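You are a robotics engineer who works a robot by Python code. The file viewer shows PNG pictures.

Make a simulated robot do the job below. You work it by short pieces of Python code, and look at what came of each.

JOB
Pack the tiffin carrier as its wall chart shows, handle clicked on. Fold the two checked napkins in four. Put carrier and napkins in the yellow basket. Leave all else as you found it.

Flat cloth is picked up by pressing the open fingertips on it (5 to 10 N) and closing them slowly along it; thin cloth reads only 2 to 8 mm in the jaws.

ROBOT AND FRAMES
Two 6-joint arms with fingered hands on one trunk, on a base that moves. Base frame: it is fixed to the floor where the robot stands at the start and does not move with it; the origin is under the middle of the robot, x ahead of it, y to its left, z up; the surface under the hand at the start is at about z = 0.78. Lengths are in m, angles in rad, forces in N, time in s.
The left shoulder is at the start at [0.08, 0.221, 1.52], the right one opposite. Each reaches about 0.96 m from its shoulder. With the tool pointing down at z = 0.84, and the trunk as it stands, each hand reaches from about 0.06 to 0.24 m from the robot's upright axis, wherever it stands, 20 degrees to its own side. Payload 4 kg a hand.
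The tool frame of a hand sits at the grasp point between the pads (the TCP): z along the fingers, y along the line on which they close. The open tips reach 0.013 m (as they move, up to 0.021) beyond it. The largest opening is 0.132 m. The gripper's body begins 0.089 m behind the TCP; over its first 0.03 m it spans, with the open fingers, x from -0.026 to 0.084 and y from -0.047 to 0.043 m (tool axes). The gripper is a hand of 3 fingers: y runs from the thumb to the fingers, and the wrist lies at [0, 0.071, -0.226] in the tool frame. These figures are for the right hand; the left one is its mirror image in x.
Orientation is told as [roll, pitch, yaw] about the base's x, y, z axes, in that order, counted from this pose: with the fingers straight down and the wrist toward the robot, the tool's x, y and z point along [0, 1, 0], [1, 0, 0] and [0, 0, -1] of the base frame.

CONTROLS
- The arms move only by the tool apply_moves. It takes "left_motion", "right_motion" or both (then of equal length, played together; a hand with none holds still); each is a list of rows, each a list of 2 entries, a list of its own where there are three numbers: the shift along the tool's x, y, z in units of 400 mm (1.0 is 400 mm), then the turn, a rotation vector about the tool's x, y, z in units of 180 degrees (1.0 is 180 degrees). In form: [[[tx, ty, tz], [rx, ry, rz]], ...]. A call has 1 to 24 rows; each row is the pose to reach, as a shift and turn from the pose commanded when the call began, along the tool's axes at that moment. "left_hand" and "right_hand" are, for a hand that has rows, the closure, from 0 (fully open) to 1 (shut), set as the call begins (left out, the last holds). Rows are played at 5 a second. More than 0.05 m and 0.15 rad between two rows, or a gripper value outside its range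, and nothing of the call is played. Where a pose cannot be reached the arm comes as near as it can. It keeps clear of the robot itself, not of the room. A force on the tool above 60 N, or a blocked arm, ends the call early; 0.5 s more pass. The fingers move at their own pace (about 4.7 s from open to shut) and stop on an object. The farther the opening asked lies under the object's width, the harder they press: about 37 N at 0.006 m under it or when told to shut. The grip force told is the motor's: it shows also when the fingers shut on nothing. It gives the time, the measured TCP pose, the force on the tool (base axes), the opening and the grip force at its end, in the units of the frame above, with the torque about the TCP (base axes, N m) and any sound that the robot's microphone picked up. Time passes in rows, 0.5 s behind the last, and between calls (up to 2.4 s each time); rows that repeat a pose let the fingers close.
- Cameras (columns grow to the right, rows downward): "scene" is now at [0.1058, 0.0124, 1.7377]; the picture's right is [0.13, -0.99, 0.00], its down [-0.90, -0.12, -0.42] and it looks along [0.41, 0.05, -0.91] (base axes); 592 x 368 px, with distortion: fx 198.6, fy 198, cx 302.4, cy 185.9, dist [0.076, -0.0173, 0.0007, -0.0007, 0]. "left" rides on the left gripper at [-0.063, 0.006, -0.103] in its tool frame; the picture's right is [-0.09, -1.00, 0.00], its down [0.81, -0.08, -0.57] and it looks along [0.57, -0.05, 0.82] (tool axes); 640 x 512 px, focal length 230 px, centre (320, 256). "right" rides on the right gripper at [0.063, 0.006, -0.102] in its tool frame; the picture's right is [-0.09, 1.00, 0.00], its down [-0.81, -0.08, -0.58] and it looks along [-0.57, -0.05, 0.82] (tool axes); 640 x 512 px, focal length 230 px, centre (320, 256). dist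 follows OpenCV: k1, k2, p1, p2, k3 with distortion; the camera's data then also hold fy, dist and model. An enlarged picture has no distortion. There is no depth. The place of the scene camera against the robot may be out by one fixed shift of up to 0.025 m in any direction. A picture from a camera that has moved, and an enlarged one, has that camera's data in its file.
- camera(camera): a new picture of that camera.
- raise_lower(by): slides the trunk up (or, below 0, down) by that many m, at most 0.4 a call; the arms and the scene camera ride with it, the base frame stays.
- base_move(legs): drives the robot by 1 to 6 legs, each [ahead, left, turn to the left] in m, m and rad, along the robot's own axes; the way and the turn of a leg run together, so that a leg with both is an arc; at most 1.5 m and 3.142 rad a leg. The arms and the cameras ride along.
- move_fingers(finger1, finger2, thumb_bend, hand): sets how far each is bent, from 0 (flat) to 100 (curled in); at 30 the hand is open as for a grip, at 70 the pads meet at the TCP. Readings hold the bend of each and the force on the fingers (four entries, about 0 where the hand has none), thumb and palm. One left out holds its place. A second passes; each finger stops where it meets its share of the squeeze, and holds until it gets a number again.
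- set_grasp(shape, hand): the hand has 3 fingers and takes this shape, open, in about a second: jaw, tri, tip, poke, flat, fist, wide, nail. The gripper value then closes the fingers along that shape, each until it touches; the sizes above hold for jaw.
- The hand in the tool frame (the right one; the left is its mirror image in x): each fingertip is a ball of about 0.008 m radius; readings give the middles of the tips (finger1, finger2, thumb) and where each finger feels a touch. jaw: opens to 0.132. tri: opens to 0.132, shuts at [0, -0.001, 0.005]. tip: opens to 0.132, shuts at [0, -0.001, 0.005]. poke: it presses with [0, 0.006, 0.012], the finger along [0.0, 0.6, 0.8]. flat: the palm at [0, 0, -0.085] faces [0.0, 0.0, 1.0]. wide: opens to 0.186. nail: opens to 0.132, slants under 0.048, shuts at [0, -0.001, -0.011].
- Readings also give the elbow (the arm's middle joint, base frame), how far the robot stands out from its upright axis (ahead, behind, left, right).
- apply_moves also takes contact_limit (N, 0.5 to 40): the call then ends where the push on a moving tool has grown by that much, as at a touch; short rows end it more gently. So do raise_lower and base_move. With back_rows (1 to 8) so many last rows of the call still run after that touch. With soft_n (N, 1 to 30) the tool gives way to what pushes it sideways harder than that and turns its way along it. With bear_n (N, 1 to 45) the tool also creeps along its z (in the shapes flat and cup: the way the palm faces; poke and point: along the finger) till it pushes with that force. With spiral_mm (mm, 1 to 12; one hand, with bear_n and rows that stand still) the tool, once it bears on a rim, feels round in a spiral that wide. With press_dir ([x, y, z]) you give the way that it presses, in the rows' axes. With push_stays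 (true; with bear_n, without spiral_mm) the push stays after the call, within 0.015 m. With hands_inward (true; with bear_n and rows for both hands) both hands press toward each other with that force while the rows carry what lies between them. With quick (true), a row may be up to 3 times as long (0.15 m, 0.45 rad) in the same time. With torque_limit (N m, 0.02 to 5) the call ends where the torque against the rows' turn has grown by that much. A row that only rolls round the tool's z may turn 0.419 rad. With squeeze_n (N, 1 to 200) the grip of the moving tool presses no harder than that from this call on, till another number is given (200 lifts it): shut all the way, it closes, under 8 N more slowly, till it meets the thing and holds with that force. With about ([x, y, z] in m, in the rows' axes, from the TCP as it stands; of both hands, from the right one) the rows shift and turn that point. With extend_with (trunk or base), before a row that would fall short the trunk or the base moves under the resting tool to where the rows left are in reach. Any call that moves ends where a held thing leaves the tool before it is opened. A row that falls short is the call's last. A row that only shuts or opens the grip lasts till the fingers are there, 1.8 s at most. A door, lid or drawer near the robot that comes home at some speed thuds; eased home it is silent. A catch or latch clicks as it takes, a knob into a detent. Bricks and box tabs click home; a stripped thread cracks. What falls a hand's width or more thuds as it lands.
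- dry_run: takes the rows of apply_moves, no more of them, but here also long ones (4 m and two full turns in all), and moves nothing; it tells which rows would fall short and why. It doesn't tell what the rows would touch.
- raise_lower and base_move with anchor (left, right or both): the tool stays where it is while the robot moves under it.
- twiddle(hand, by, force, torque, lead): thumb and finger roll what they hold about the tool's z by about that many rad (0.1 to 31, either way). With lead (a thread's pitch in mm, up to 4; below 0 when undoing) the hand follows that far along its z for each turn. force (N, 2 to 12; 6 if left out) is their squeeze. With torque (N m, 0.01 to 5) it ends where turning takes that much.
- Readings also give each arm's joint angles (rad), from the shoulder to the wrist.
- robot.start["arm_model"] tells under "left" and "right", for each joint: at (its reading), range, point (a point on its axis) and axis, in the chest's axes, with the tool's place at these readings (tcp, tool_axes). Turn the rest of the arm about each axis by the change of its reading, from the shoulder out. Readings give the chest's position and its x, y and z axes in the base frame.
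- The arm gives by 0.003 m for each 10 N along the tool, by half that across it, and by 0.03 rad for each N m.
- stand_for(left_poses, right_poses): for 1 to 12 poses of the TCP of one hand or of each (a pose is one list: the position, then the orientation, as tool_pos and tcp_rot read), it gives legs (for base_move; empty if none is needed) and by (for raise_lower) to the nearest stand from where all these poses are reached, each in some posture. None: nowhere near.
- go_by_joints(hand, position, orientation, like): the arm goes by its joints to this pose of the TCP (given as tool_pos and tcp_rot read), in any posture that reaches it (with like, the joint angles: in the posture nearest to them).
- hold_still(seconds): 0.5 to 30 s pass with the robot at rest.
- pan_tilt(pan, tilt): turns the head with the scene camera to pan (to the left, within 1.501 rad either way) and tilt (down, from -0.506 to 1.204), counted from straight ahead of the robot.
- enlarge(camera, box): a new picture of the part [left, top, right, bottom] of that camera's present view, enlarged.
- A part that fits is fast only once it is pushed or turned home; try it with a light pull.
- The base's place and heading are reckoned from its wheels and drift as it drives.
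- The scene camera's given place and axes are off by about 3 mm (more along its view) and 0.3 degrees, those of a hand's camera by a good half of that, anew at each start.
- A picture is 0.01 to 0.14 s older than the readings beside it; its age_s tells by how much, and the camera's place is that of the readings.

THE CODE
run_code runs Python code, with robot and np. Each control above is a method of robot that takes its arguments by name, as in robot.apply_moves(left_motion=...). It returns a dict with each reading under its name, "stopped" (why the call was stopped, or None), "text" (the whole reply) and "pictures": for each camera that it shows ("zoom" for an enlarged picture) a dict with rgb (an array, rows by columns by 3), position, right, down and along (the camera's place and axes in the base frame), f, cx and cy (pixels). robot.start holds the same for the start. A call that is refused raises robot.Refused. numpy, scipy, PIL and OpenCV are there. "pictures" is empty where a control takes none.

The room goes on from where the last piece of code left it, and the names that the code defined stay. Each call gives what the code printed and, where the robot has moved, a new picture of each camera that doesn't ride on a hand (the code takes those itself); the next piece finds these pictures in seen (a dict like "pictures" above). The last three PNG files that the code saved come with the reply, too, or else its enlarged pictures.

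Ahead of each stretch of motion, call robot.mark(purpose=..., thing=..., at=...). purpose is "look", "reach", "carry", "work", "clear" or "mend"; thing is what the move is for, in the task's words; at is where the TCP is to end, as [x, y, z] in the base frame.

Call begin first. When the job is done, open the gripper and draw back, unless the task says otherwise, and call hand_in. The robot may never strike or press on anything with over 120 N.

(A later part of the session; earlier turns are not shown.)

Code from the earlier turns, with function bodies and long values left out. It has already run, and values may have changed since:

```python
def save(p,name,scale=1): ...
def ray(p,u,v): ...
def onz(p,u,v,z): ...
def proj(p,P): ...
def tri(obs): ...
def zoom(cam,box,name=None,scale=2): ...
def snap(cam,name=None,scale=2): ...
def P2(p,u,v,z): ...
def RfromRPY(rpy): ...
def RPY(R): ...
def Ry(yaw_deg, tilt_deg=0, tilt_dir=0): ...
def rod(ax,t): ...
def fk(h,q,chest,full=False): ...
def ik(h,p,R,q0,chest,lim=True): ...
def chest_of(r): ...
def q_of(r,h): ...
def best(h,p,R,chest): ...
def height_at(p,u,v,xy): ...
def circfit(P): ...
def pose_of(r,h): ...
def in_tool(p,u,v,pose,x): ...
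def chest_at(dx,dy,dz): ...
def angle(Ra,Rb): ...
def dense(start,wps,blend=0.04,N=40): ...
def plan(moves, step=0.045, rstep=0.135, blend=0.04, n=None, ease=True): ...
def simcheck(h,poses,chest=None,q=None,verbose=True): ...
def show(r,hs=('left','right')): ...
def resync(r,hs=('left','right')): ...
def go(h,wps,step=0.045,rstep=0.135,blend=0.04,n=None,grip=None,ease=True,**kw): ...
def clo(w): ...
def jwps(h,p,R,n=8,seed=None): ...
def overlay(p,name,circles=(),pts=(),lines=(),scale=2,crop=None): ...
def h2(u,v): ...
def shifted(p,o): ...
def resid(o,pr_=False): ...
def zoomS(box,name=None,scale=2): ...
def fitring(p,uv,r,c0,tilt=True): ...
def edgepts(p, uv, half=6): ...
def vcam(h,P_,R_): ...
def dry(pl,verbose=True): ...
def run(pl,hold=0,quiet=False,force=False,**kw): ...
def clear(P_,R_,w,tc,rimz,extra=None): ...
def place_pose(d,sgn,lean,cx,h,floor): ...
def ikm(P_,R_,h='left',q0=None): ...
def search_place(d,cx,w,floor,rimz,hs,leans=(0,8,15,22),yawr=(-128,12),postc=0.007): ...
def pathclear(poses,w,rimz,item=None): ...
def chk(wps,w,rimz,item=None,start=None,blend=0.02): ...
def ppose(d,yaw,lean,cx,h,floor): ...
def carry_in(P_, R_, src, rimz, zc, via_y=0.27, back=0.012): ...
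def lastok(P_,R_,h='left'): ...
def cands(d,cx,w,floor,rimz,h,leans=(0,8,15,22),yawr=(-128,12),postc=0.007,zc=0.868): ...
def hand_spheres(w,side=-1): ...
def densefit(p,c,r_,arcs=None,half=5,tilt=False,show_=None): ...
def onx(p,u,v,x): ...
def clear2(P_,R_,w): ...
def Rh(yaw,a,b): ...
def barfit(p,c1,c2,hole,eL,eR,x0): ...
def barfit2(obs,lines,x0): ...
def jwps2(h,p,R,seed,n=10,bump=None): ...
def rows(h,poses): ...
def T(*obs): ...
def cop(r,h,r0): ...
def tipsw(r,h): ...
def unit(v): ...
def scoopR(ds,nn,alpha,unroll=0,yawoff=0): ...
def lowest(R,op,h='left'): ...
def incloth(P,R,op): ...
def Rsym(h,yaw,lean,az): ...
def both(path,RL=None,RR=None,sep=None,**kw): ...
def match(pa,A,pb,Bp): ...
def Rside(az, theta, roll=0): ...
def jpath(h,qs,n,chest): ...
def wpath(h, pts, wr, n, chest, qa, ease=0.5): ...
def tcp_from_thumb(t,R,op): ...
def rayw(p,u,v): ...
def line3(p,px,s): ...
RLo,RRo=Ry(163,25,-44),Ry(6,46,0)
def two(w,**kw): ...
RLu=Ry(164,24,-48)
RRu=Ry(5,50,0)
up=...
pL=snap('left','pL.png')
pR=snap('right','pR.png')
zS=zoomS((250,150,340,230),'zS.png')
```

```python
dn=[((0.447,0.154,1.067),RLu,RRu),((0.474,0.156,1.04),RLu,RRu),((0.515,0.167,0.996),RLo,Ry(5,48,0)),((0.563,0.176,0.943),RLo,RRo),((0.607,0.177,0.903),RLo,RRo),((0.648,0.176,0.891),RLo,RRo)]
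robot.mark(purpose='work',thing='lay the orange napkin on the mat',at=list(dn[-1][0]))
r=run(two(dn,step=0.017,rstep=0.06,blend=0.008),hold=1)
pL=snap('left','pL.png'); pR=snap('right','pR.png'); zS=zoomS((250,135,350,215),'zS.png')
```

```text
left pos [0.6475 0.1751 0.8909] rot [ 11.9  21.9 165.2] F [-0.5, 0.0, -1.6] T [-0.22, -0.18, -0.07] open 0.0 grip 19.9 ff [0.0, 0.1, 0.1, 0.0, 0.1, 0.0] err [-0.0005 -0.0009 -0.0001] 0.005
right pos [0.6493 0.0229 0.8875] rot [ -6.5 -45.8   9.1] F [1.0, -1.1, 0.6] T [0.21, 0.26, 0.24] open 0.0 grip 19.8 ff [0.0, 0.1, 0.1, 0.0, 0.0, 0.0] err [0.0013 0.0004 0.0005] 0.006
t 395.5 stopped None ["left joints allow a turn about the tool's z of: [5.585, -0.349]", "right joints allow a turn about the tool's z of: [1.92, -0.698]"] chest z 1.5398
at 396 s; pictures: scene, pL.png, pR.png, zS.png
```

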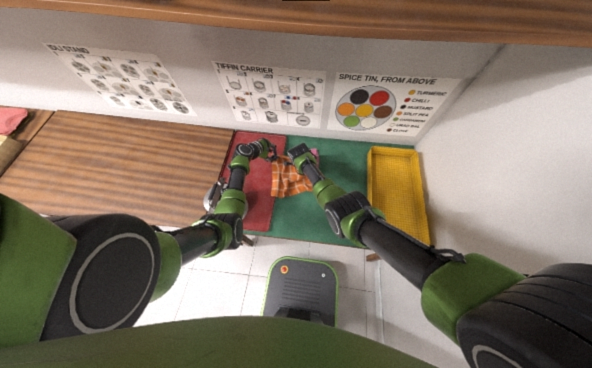

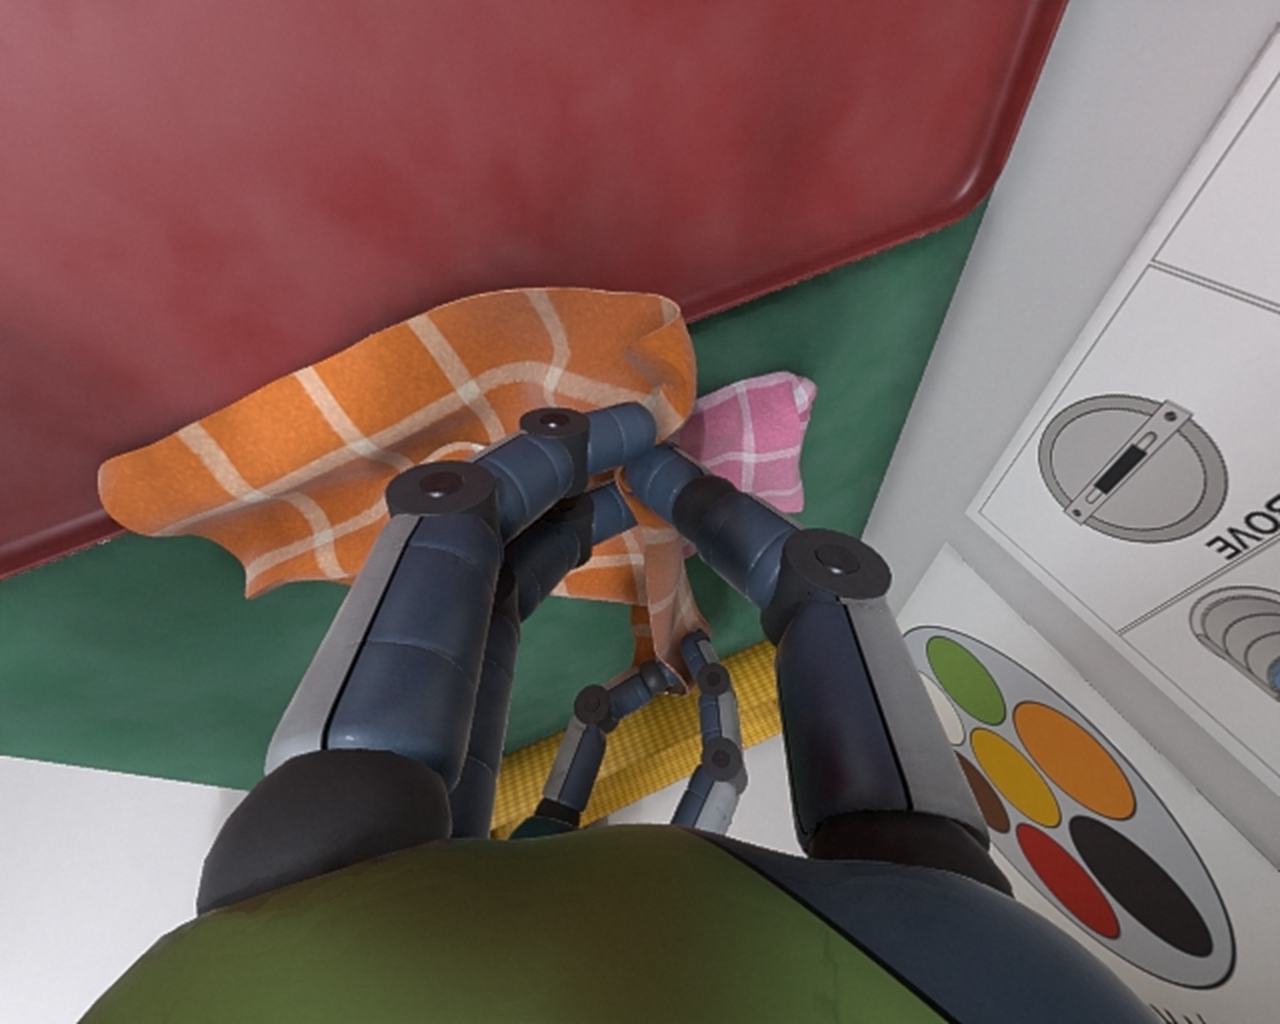

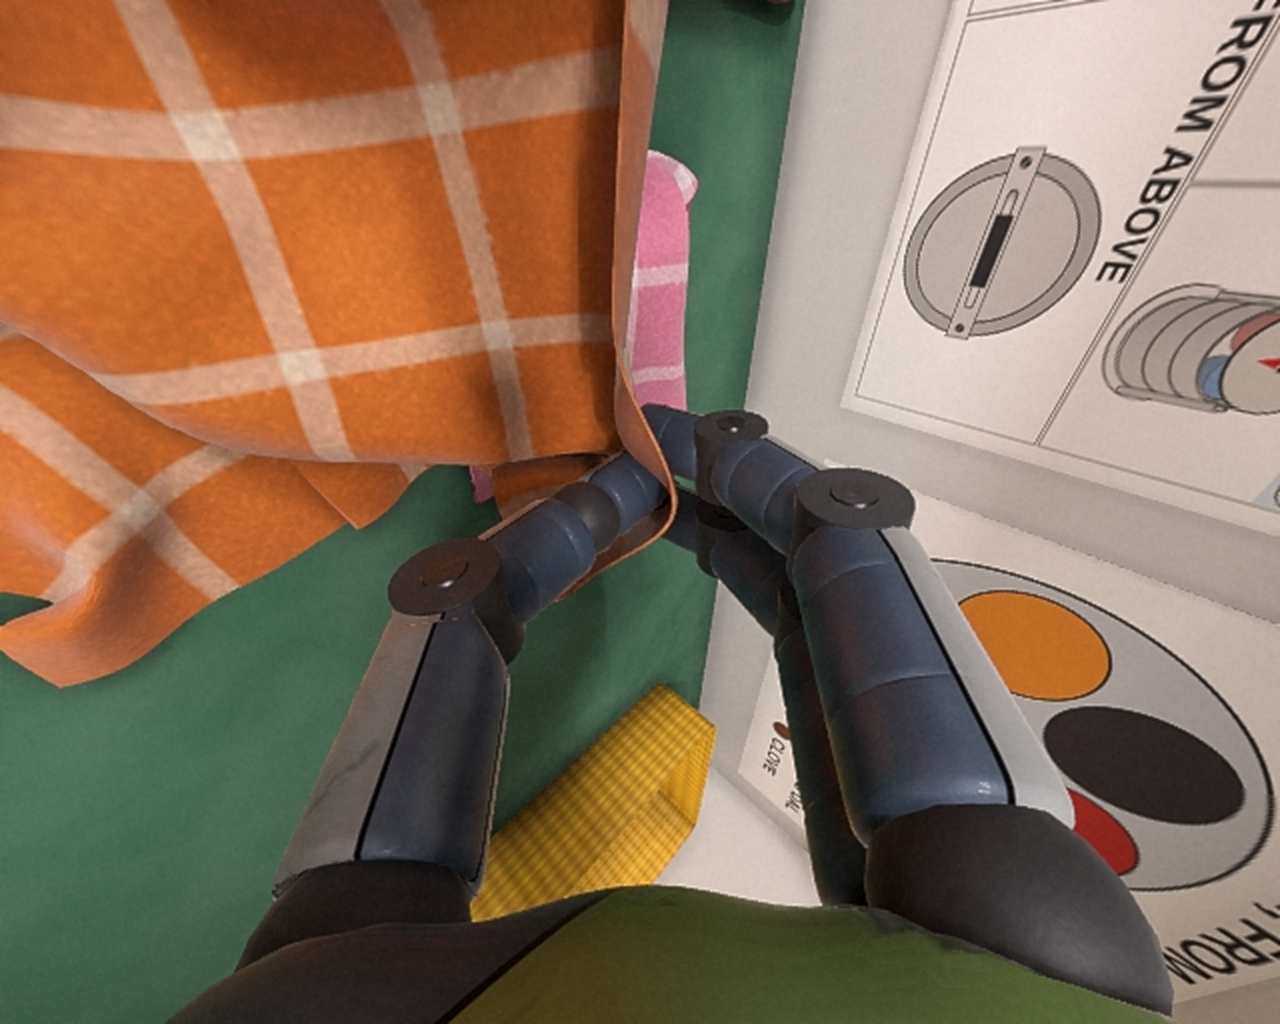

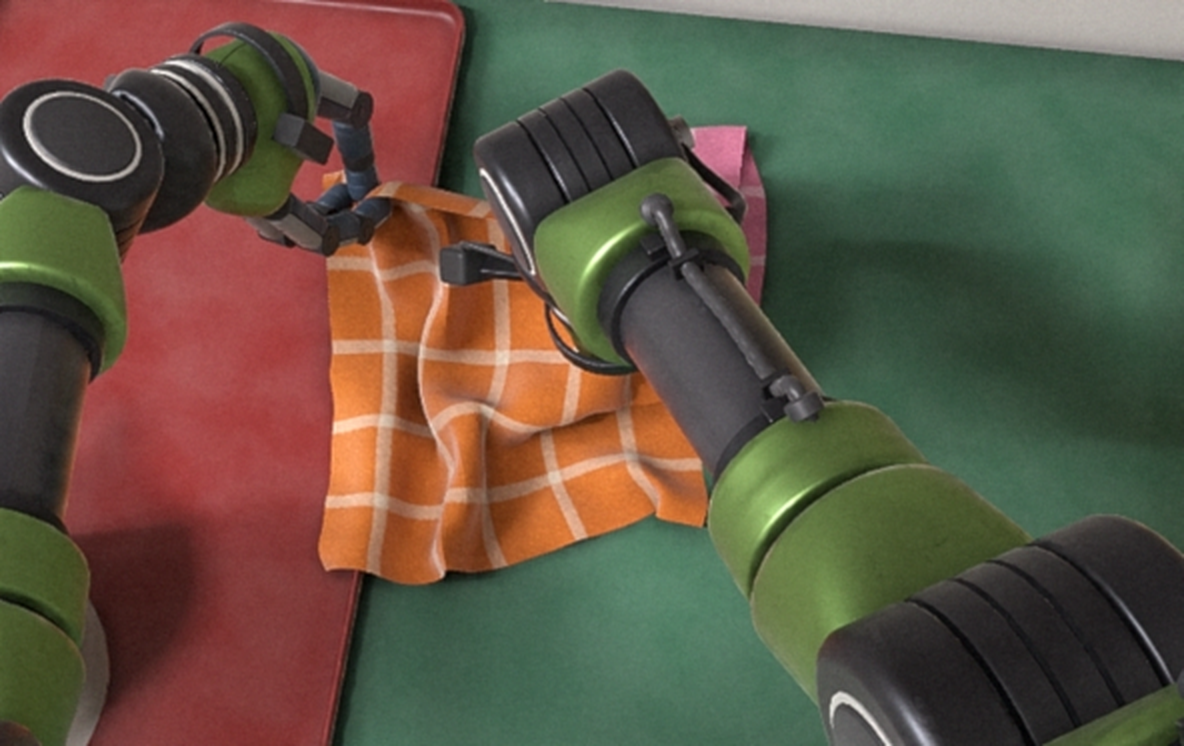

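```python
print('BR',T((zS,705,526),(pR,62,686)),'Rs1',T((zS,703,464),(pR,222,590)))
print('BL',P2(zS,323,570,0.795),T((zS,326,501),(pL,187,428)),T((zS,332,425),(pL,303,370)),T((zS,331,348),(pL,415,317)))
print('ridge',T((zS,440,579),(pL,247,597)))
BL=P2(zS,323,570,0.795)[:2];BR=T((zS,705,526),(pR,62,686))[0][:2]
a=np.radians(12);U=np.array([np.cos(a),np.sin(a)]);V=np.array([-U[1],U[0]])
def PL(s,z,w=0.042):return np.r_[BL+s*U-w*V,z]
def PRr(s,z,w=0.05):return np.r_[BR+s*U+w*V,z]
RLe=Ry(155,22,-32);RRe=Ry(10,46,6)
wL=[(PL(0.188,0.895,0.036),RLo),(PL(0.16,0.893,0.038),RLo),(PL(0.112,0.90,0.04),Ry(160,24,-40)),(PL(0.06,0.88),RLe),(PL(0.018,0.826),RLe)]
wR=[(PRr(0.187,0.893,0.036),RRe),(PRr(0.16,0.886,0.04),RRe),(PRr(0.112,0.892,0.044),RRe),(PRr(0.06,0.868,0.048),RRe),(PRr(0.021,0.809),RRe)]
for (p,_),(q,_) in zip(wL,wR):print(p.round(3),q.round(3),np.linalg.norm(p-q).round(3))
pl=plan({'left':wL,'right':wR},step=0.02,rstep=0.06,blend=0.012)
for h in pl: simcheck(h,pl[h])
print(dry(pl),lowest(RLe,0,'left'),lowest(RRe,0,'right'),lowest(RRe,0.03,'right'),wL[-1][0]+RLe@[0,0.071,-0.226])
```

```text
BR (array([ 0.519 , -0.0342,  0.786 ]), [0.0009, 0.0009]) Rs1 (array([ 0.5596, -0.0287,  0.78  ]), [0.0012, 0.0012])
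BL [0.4618 0.171  0.795 ] (array([0.5072, 0.1779, 0.7872]), [0.0017, 0.0017]) (array([0.5544, 0.1842, 0.7877]), [0.0013, 0.0013]) (array([0.6001, 0.1927, 0.7955]), [0.0014, 0.0014])
ridge (array([0.4664, 0.1021, 0.7998]), [0.0045, 0.0045])
[0.653 0.175 0.895] [0.694 0.04  0.893] 0.141
[0.626 0.167 0.893] [0.667 0.038 0.886] 0.135
[0.58  0.155 0.9  ] [0.619 0.032 0.892] 0.13
[0.529 0.142 0.88 ] [0.568 0.025 0.868] 0.124
[0.488 0.134 0.826] [0.529 0.019 0.809] 0.123
left rows 14 err 0.0002 margin 0.86 jump 0.08 q [ 0.09 -0.16  1.38  1.2  -0.53  1.76] worst [0.59 0.16 0.9 ] [ 0.15  0.06  1.36  0.99 -0.65  2.14]
right rows 14 err 1.0761 margin 0.00 jump 2.74 q [-0.67  0.24  0.92  2.86  1.15  3.  ] worst [0.69 0.04 0.89] [-0.53  0.92  0.03 -0.11 -0.84  0.44]
['right hand would fall short: row 3 (row 3: the arm is stretched; short by 0.01 m and 0.017 rad; another posture of the arm reaches the last pose; with extend_with the robot looks for a place from which the rows are in reach)']
False {'tip': np.float64(-0.0178), 'dip': np.float64(-0.0118), 'pip': np.float64(0.0038), 'thumb': np.float64(-0.01), 'tdip': np.float64(0.0109), 'tpip': np.float64(0.0391), 'cam': np.float64(0.0675)} {'tip': np.float64(-0.0075), 'dip': np.float64(0.0156), 'pip': np.float64(0.0417), 'thumb': np.float64(-0.0184), 'tdip': np.float64(-0.0191), 'tpip': np.float64(-0.0176), 'cam': np.float64(0.0433)} {'tip': np.float64(0.0033), 'dip': np.float64(0.0263), 'pip': np.float64(0.0525), 'thumb': np.float64(-0.0291), 'tdip': np.float64(-0.0298), 'tpip': np.float64(-0.0284), 'cam': np.float64(0.0433)} [0.3564 0.2058 1.0091]
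at 396 s; pictures: scene
```

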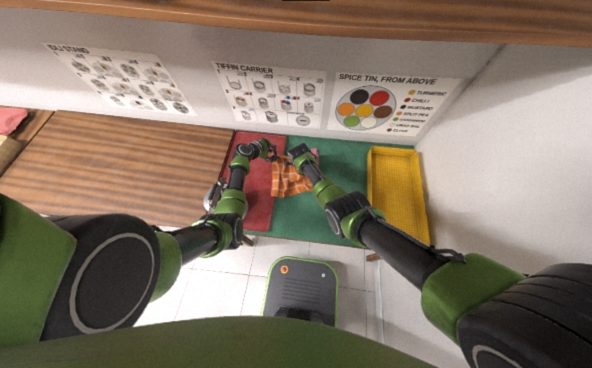

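```python
a=np.radians(9);U=np.array([np.cos(a),np.sin(a)]);V=np.array([-U[1],U[0]])
wL=[(PL(0.188,0.895,0.03),RLo),(PL(0.16,0.893,0.033),RLo),(PL(0.112,0.90,0.037),Ry(160,24,-40)),(PL(0.06,0.88),RLe),(PL(0.03,0.845),RLe)]
wR=[(PRr(0.182,0.895,0.04),Ry(3,55,8)),(PRr(0.158,0.886,0.042),Ry(5,52,8)),(PRr(0.112,0.892,0.045),RRe),(PRr(0.06,0.868,0.048),RRe),(PRr(0.033,0.83),RRe)]
for (p,_),(q,_) in zip(wL,wR):print(p.round(3),q.round(3),np.linalg.norm(p-q).round(3))
pl=plan({'left':wL,'right':wR},step=0.018,rstep=0.06,blend=0.008)
for h in pl: simcheck(h,pl[h])
robot.mark(purpose='work',thing='first fold of the orange napkin',at=list(map(float,wL[-1][0])))
r=run(pl,hold=1)
pL=snap('left','pL.png'); pR=snap('right','pR.png'); zS=zoomS((250,135,350,215),'zS.png')
```

```text
[0.652 0.171 0.895] [0.693 0.034 0.895] 0.143
[0.625 0.163 0.893] [0.668 0.032 0.886] 0.139
[0.578 0.152 0.9  ] [0.623 0.028 0.892] 0.132
[0.528 0.139 0.88 ] [0.571 0.023 0.868] 0.125
[0.498 0.134 0.845] [0.544 0.02  0.83 ] 0.124
left rows 15 err 0.0001 margin 0.85 jump 0.07 q [ 0.09 -0.16  1.43  1.11 -0.55  1.86] worst [0.59 0.15 0.9 ] [ 0.14  0.04  1.38  0.97 -0.64  2.15]
right rows 15 err 0.0002 margin 0.50 jump 0.10 q [-0.66  0.29  0.93 -0.1  -1.15  0.54] worst [0.69 0.03 0.89] [-0.52  0.62  0.53 -0.06 -0.89  0.47]
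left pos [0.4976 0.134  0.8452] rot [  2.8  21.6 155.3] F [0.3, 1.9, -0.3] T [-0.27, 0.01, -0.13] open 0.0 grip 20.3 ff [0.0, 0.0, 0.1, 0.0, 0.0, 0.0] err [-0.0004 -0.0002  0.0002] 0.006
right pos [0.5451 0.0197 0.8298] rot [ -4.5 -46.2  12.5] F [1.2, -2.4, 0.6] T [0.23, 0.3, 0.26] open 0.0 grip 20.3 ff [0.0, 0.0, 0.0, 0.1, 0.0, 0.1] err [ 0.0013 -0.0006 -0.0002] 0.011
t 399.2 stopped None ["left joints allow a turn about the tool's z of: [5.585, -0.175]", "right joints allow a turn about the tool's z of: [1.745, -3.665]"] chest z 1.5398
at 399 s; pictures: scene, pL.png, pR.png, zS.png
```

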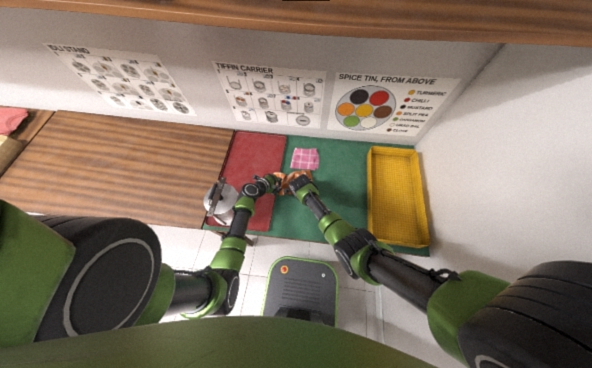

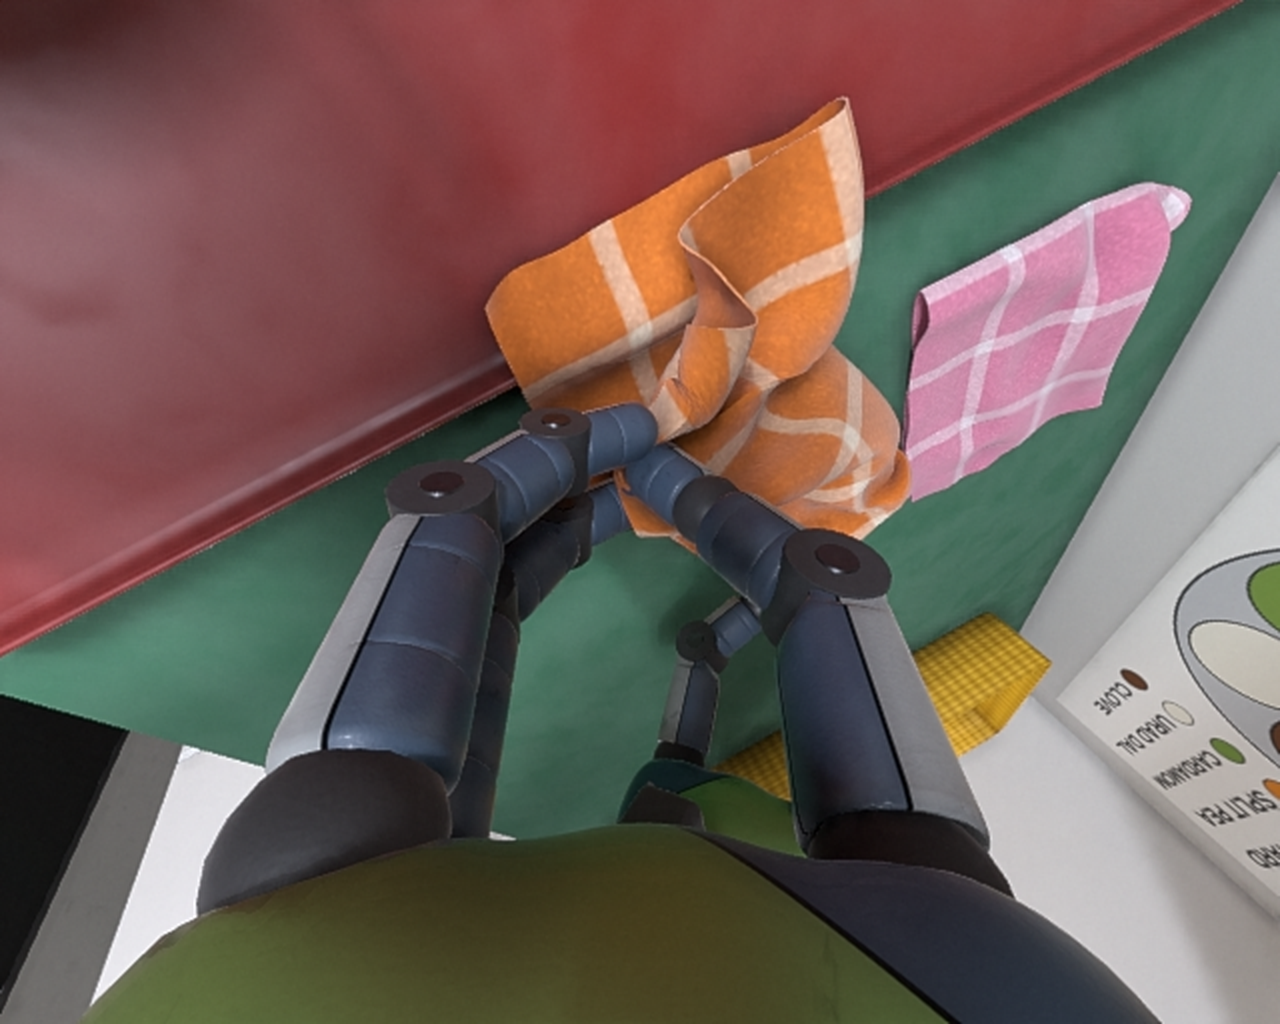

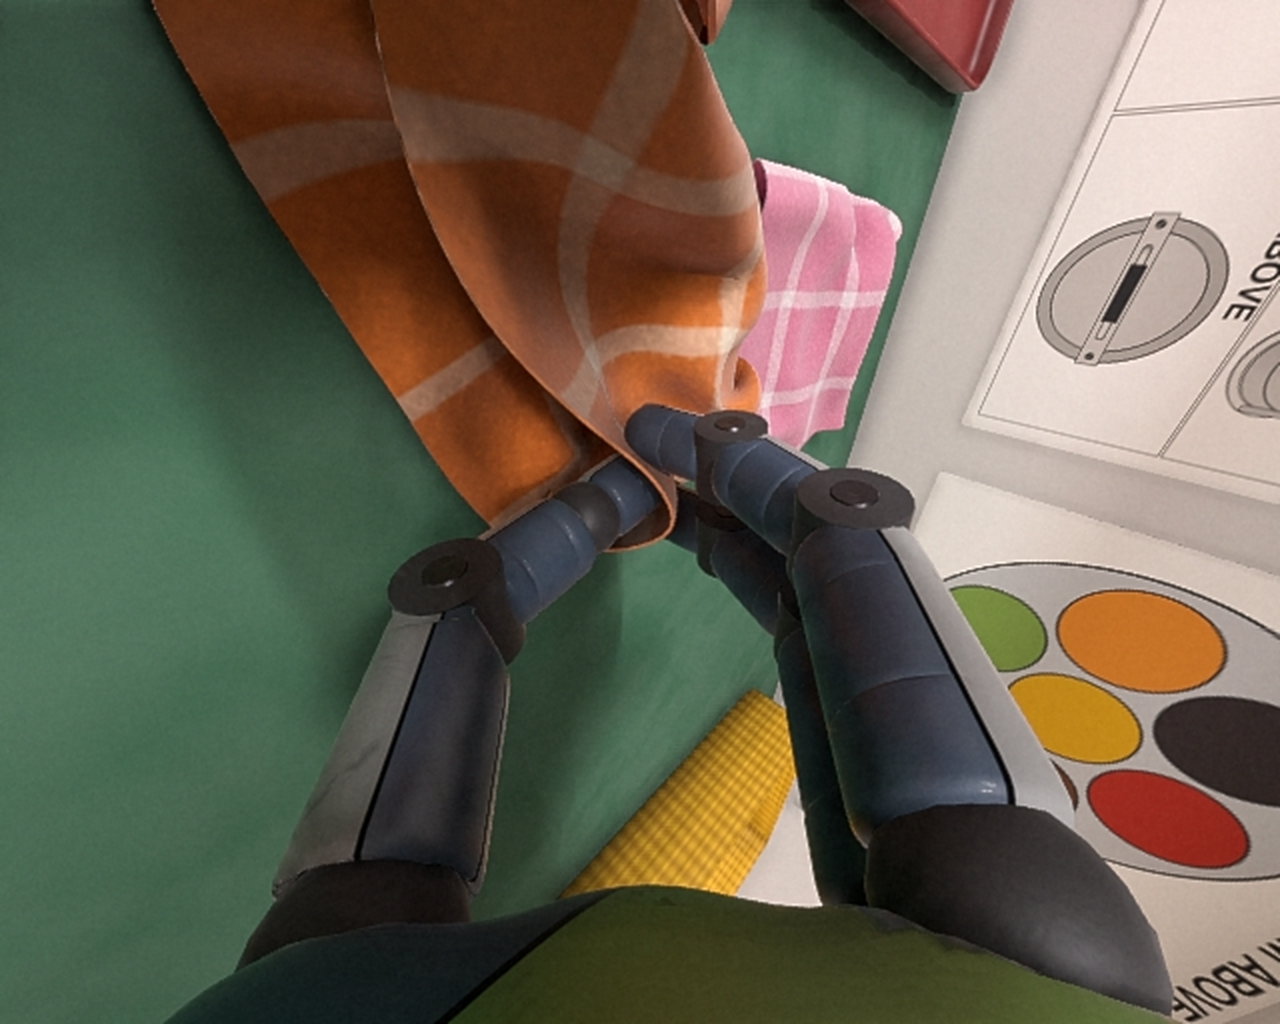

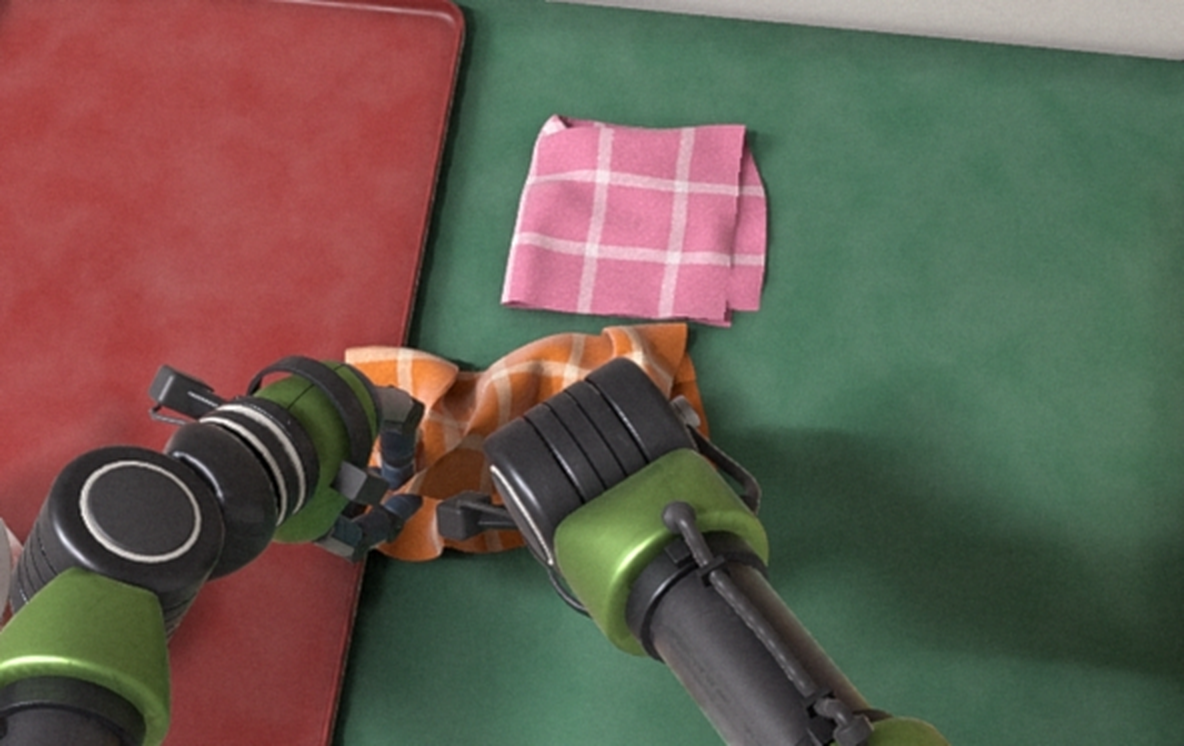

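```python
zL=zoom('left',(230,30,460,270),'zL.png')
zS2=zoomS((270,160,325,200),'zS2.png')
print('BL',P2(pL,486,310,0.788).round(3),'crease L',T((pL,846,98),(zS,346,350)),'crease R',P2(zS,686,324,0.80).round(3))
print('BR',P2(pR,495,530,0.783).round(3),'s1',P2(pR,408,412,0.783).round(3),'s2',P2(pR,250,178,0.783).round(3))
for R in[Ry(172,17,-85),Ry(170,22,-70),Ry(176,24,-80),Ry(165,22,-55)]:
    pl=plan({'left':[(PL(0.012,0.824,0.036),R)]})
    simcheck('left',pl['left']);print(PL(0.012,0.824,0.036)+R@[0,0.071,-0.226],lowest(R,0.03))
```

```text
BL [0.482 0.171 0.788] crease L (array([0.5944, 0.1828, 0.8017]), [0.0007, 0.0007]) crease R [ 0.639 -0.01   0.8  ]
BR [ 0.528 -0.01   0.783] s1 [0.508 0.034 0.783] s2 [0.49  0.08  0.783]
left rows 5 err 0.0000 margin 0.37 jump 0.21 q [ 0.1  -0.06  1.36  0.64 -0.67  2.63] worst [0.48 0.14 0.82] [ 0.1  -0.06  1.36  0.64 -0.67  2.63]
[0.4033 0.2123 1.0355] {'tip': np.float64(-0.0192), 'dip': np.float64(-0.0078), 'pip': np.float64(0.0131), 'thumb': np.float64(-0.0118), 'tdip': np.float64(0.0038), 'tpip': np.float64(0.027), 'cam': np.float64(0.0592)}
left rows 4 err 0.0002 margin 0.66 jump 0.17 q [ 0.15 -0.1   1.35  0.92 -0.62  2.34] worst [0.48 0.14 0.82] [ 0.15 -0.1   1.35  0.92 -0.62  2.34]
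[0.3813 0.2268 1.0202] {'tip': np.float64(-0.0224), 'dip': np.float64(-0.014), 'pip': np.float64(0.0044), 'thumb': np.float64(-0.0088), 'tdip': np.float64(0.0081), 'tpip': np.float64(0.0327), 'cam': np.float64(0.0496)}
left rows 5 err 0.0002 margin 0.45 jump 0.19 q [ 0.16 -0.07  1.33  0.82 -0.65  2.55] worst [0.48 0.14 0.82] [ 0.16 -0.07  1.33  0.82 -0.65  2.55]
[0.3928 0.2313 1.0235] {'tip': np.float64(-0.0211), 'dip': np.float64(-0.0114), 'pip': np.float64(0.0079), 'thumb': np.float64(-0.0108), 'tdip': np.float64(0.0041), 'tpip': np.float64(0.0267), 'cam': np.float64(0.0452)}
left rows 3 err 0.0001 margin 0.92 jump 0.11 q [ 0.14 -0.14  1.36  1.08 -0.58  2.09] worst [0.48 0.14 0.82] [ 0.14 -0.14  1.36  1.08 -0.58  2.09]
[0.3644 0.2218 1.0132] {'tip': np.float64(-0.0238), 'dip': np.float64(-0.0168), 'pip': np.float64(0.0), 'thumb': np.float64(-0.0065), 'tdip': np.float64(0.0124), 'tpip': np.float64(0.0389), 'cam': np.float64(0.0537)}
at 399 s; pictures: zL.png, zS2.png
```

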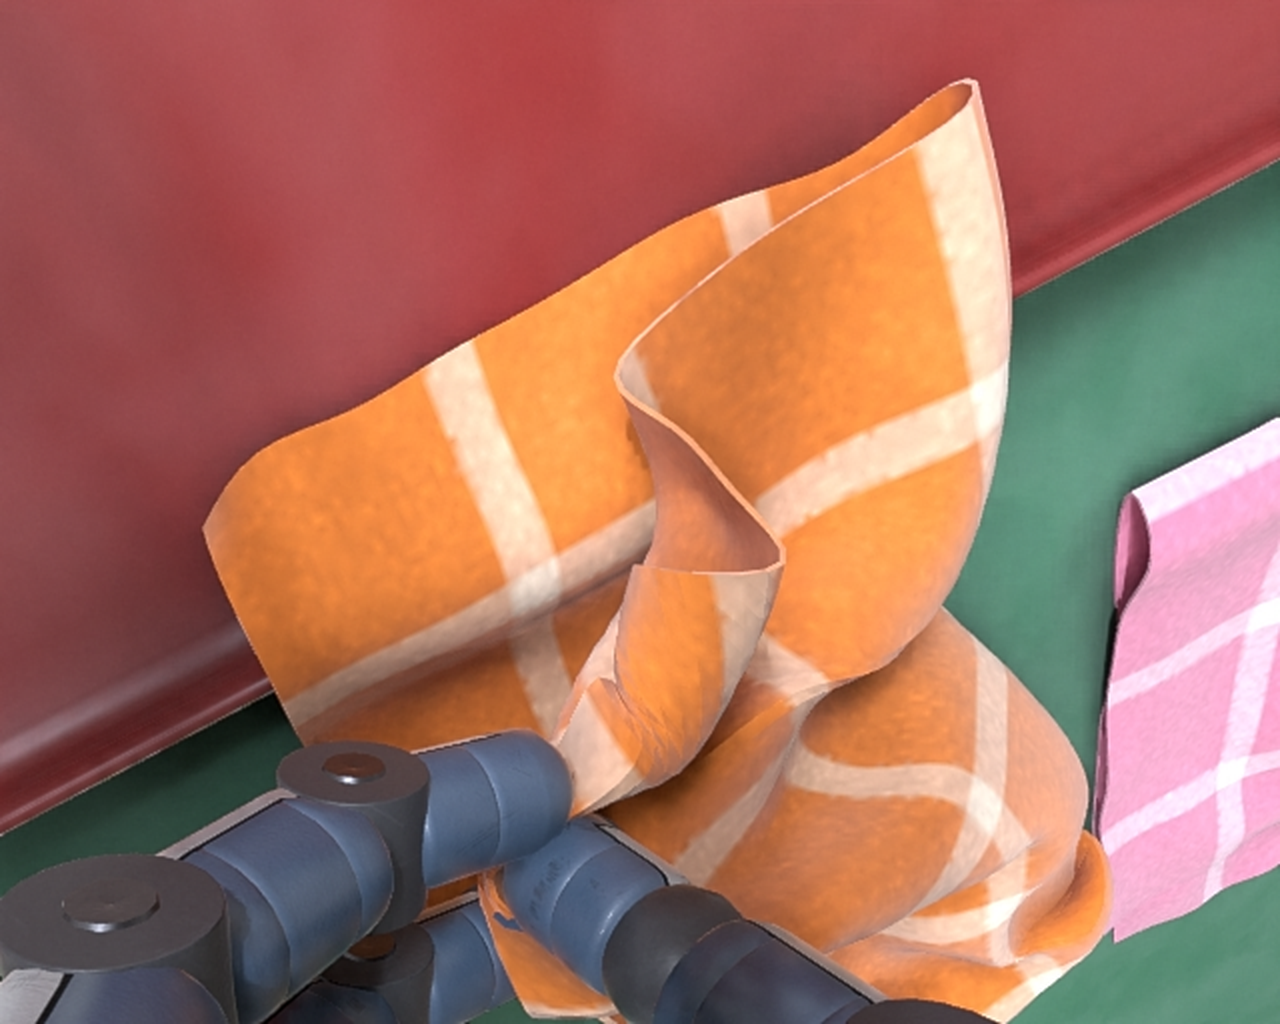

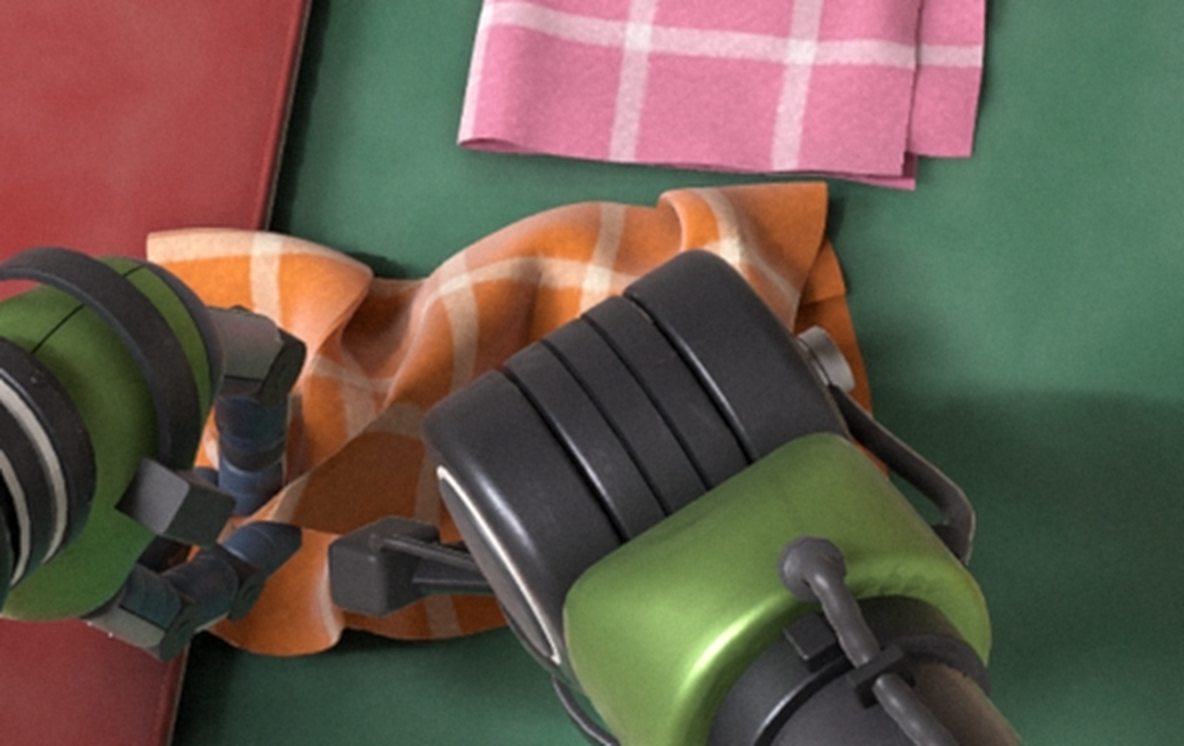

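```python
BL=np.array([0.482,0.171]);BR=np.array([0.521,-0.033])
RLf=Ry(170,22,-68);RRf=Ry(10,46,6);RRx=Ry(3,56,8)
wL=[(PL(0.06,0.90,0.026),RLe),(PL(0.125,0.925,0.02),RLo),(PL(0.172,0.895,0.018),RLo),(PL(0.174,0.868,0.018),RLo),(PL(0.15,0.895,0.018),RLo),(PL(0.115,0.912,0.018),RLo),(PL(0.062,0.892,0.019),RLf),(PL(0.028,0.85,0.022),RLf)]
wR=[(PRr(0.06,0.888,0.04),RRf),(PRr(0.125,0.912,0.036),Ry(5,52,8)),(PRr(0.172,0.885,0.036),RRx),(PRr(0.172,0.858,0.036),RRx),(PRr(0.15,0.884,0.036),Ry(4,54,8)),(PRr(0.115,0.90,0.036),Ry(6,50,8)),(PRr(0.062,0.878,0.037),RRf),(PRr(0.03,0.838,0.04),RRf)]
for (p,_),(q,_) in zip(wL,wR):print(p.round(3),q.round(3),np.linalg.norm(p-q).round(3))
pl=plan({'left':wL,'right':wR},step=0.02,rstep=0.07,blend=0.006)
for h in pl: simcheck(h,pl[h])
print(dry(pl))
```

```text
[0.545 0.155 0.9  ] [0.574 0.016 0.888] 0.142
[0.609 0.171 0.925] [0.639 0.022 0.912] 0.152
[0.655 0.18  0.895] [0.685 0.029 0.885] 0.154
[0.657 0.18  0.868] [0.685 0.029 0.858] 0.154
[0.633 0.177 0.895] [0.664 0.026 0.884] 0.154
[0.598 0.171 0.912] [0.629 0.021 0.9  ] 0.154
[0.546 0.162 0.892] [0.576 0.013 0.878] 0.152
[0.513 0.154 0.85 ] [0.544 0.011 0.838] 0.146
left rows 22 err 0.0001 margin 0.49 jump 0.13 q [ 0.18 -0.04  1.37  0.87 -0.68  2.4 ] worst [0.54 0.16 0.89] [ 0.19  0.01  1.42  0.78 -0.76  2.51]
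right rows 22 err 0.0046 margin 0.18 jump 0.41 q [-0.64  0.26  0.99 -0.1  -1.19  0.52] worst [0.69 0.03 0.87] [-0.52  0.74  0.21 -0.08 -0.67  0.49]
True
at 399 s; pictures: scene
```

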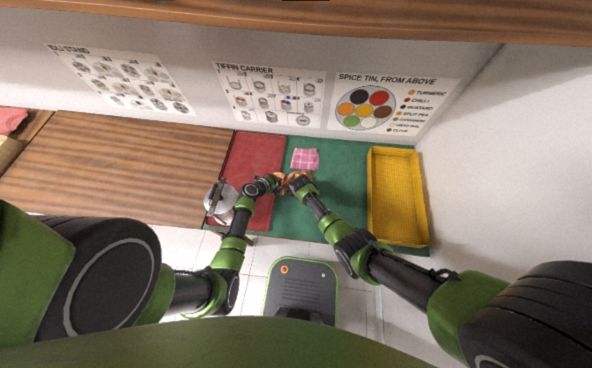

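```python
wR[2]=(PRr(0.169,0.886,0.036),RRx);wR[3]=(PRr(0.168,0.862,0.036),RRx)
robot.mark(purpose='mend',thing='move the orange napkin crease to the middle',at=list(map(float,wL[3][0])))
r=run(plan({'left':wL[:4],'right':wR[:4]},step=0.02,rstep=0.07,blend=0.01),hold=1)
pL=snap('left','pL.png'); pR=snap('right','pR.png'); zS=zoomS((255,145,335,205),'zS.png')
```

```text
['right hand would fall short: row 13, 14 (row 13: the arm is stretched; short by 0.004 m and 0.0 rad; the last pose is in reach with the trunk moved by -0.1 m; with extend_with the robot looks for a place from which the rows are in reach)']
left rows 14 err 0.0000 margin 0.76 jump 0.12 q [ 0.18  0.31  0.93  1.22 -0.58  1.88] worst [0.61 0.17 0.92] [ 0.18  0.09  1.39  0.93 -0.7   2.24]
right rows 14 err 0.0123 margin 0.18 jump 0.34 q [-0.52  0.69  0.27 -0.08 -0.69  0.49] worst [0.68 0.03 0.87] [-0.52  0.73  0.21 -0.08 -0.66  0.5 ]
Traceback (most recent call last):
  File "code241", line 4, in <module>
    r=run(plan({'left':wL[:4],'right':wR[:4]},step=0.02,rstep=0.07,blend=0.01),hold=1)
  File "code31", line 14, in run
    raise RuntimeError('unreachable')
RuntimeError: unreachable
at 399 s; pictures: scene
```

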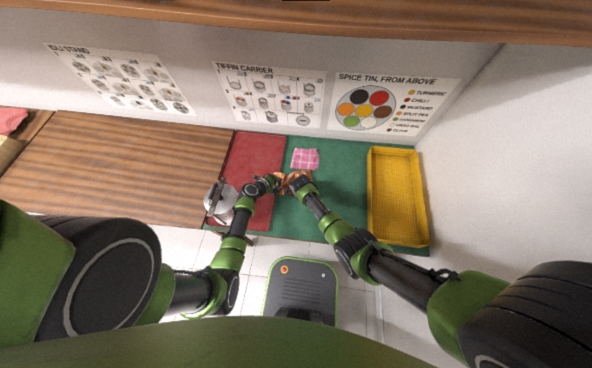

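```python
RRx=Ry(-6,55,14)
wR[2]=(PRr(0.169,0.886,0.036),RRx);wR[3]=(PRr(0.168,0.862,0.036),RRx)
pl=plan({'left':wL[:4],'right':wR[:4]},step=0.02,rstep=0.07,blend=0.01);simcheck('right',pl['right'])
r=run(pl,hold=1)
pL=snap('left','pL.png'); pR=snap('right','pR.png'); zS=zoomS((255,145,335,205),'zS.png')
```

```text
right rows 14 err 0.0011 margin 0.18 jump 0.22 q [-0.46  0.71  0.21  0.27 -0.61  0.25] worst [0.68 0.03 0.86] [-0.46  0.71  0.21  0.27 -0.61  0.25]
left pos [0.6564 0.1794 0.8678] rot [ 11.8  21.8 165.1] F [0.6, -0.7, 0.1] T [-0.11, 0.04, -0.06] open 0.0 grip 19.6 ff [0.0, 0.1, 0.0, 0.0, 0.0, 0.0] err [-0.0003 -0.001  -0.0002] 0.007
right pos [0.683  0.0291 0.8617] rot [ 25.7 -50.6 -17.8] F [1.2, -0.4, 0.4] T [0.07, 0.31, 0.35] open 0.0 grip 19.8 ff [0.1, 0.0, 0.1, 0.0, 0.1, 0.0] err [ 0.0017  0.0003 -0.0003] 0.008
t 402.8 stopped None ["left joints allow a turn about the tool's z of: [1.222, -0.349]", "right joints allow a turn about the tool's z of: [0.873, -0.175]"] chest z 1.5398
at 403 s; pictures: scene, pL.png, pR.png, zS.png
```

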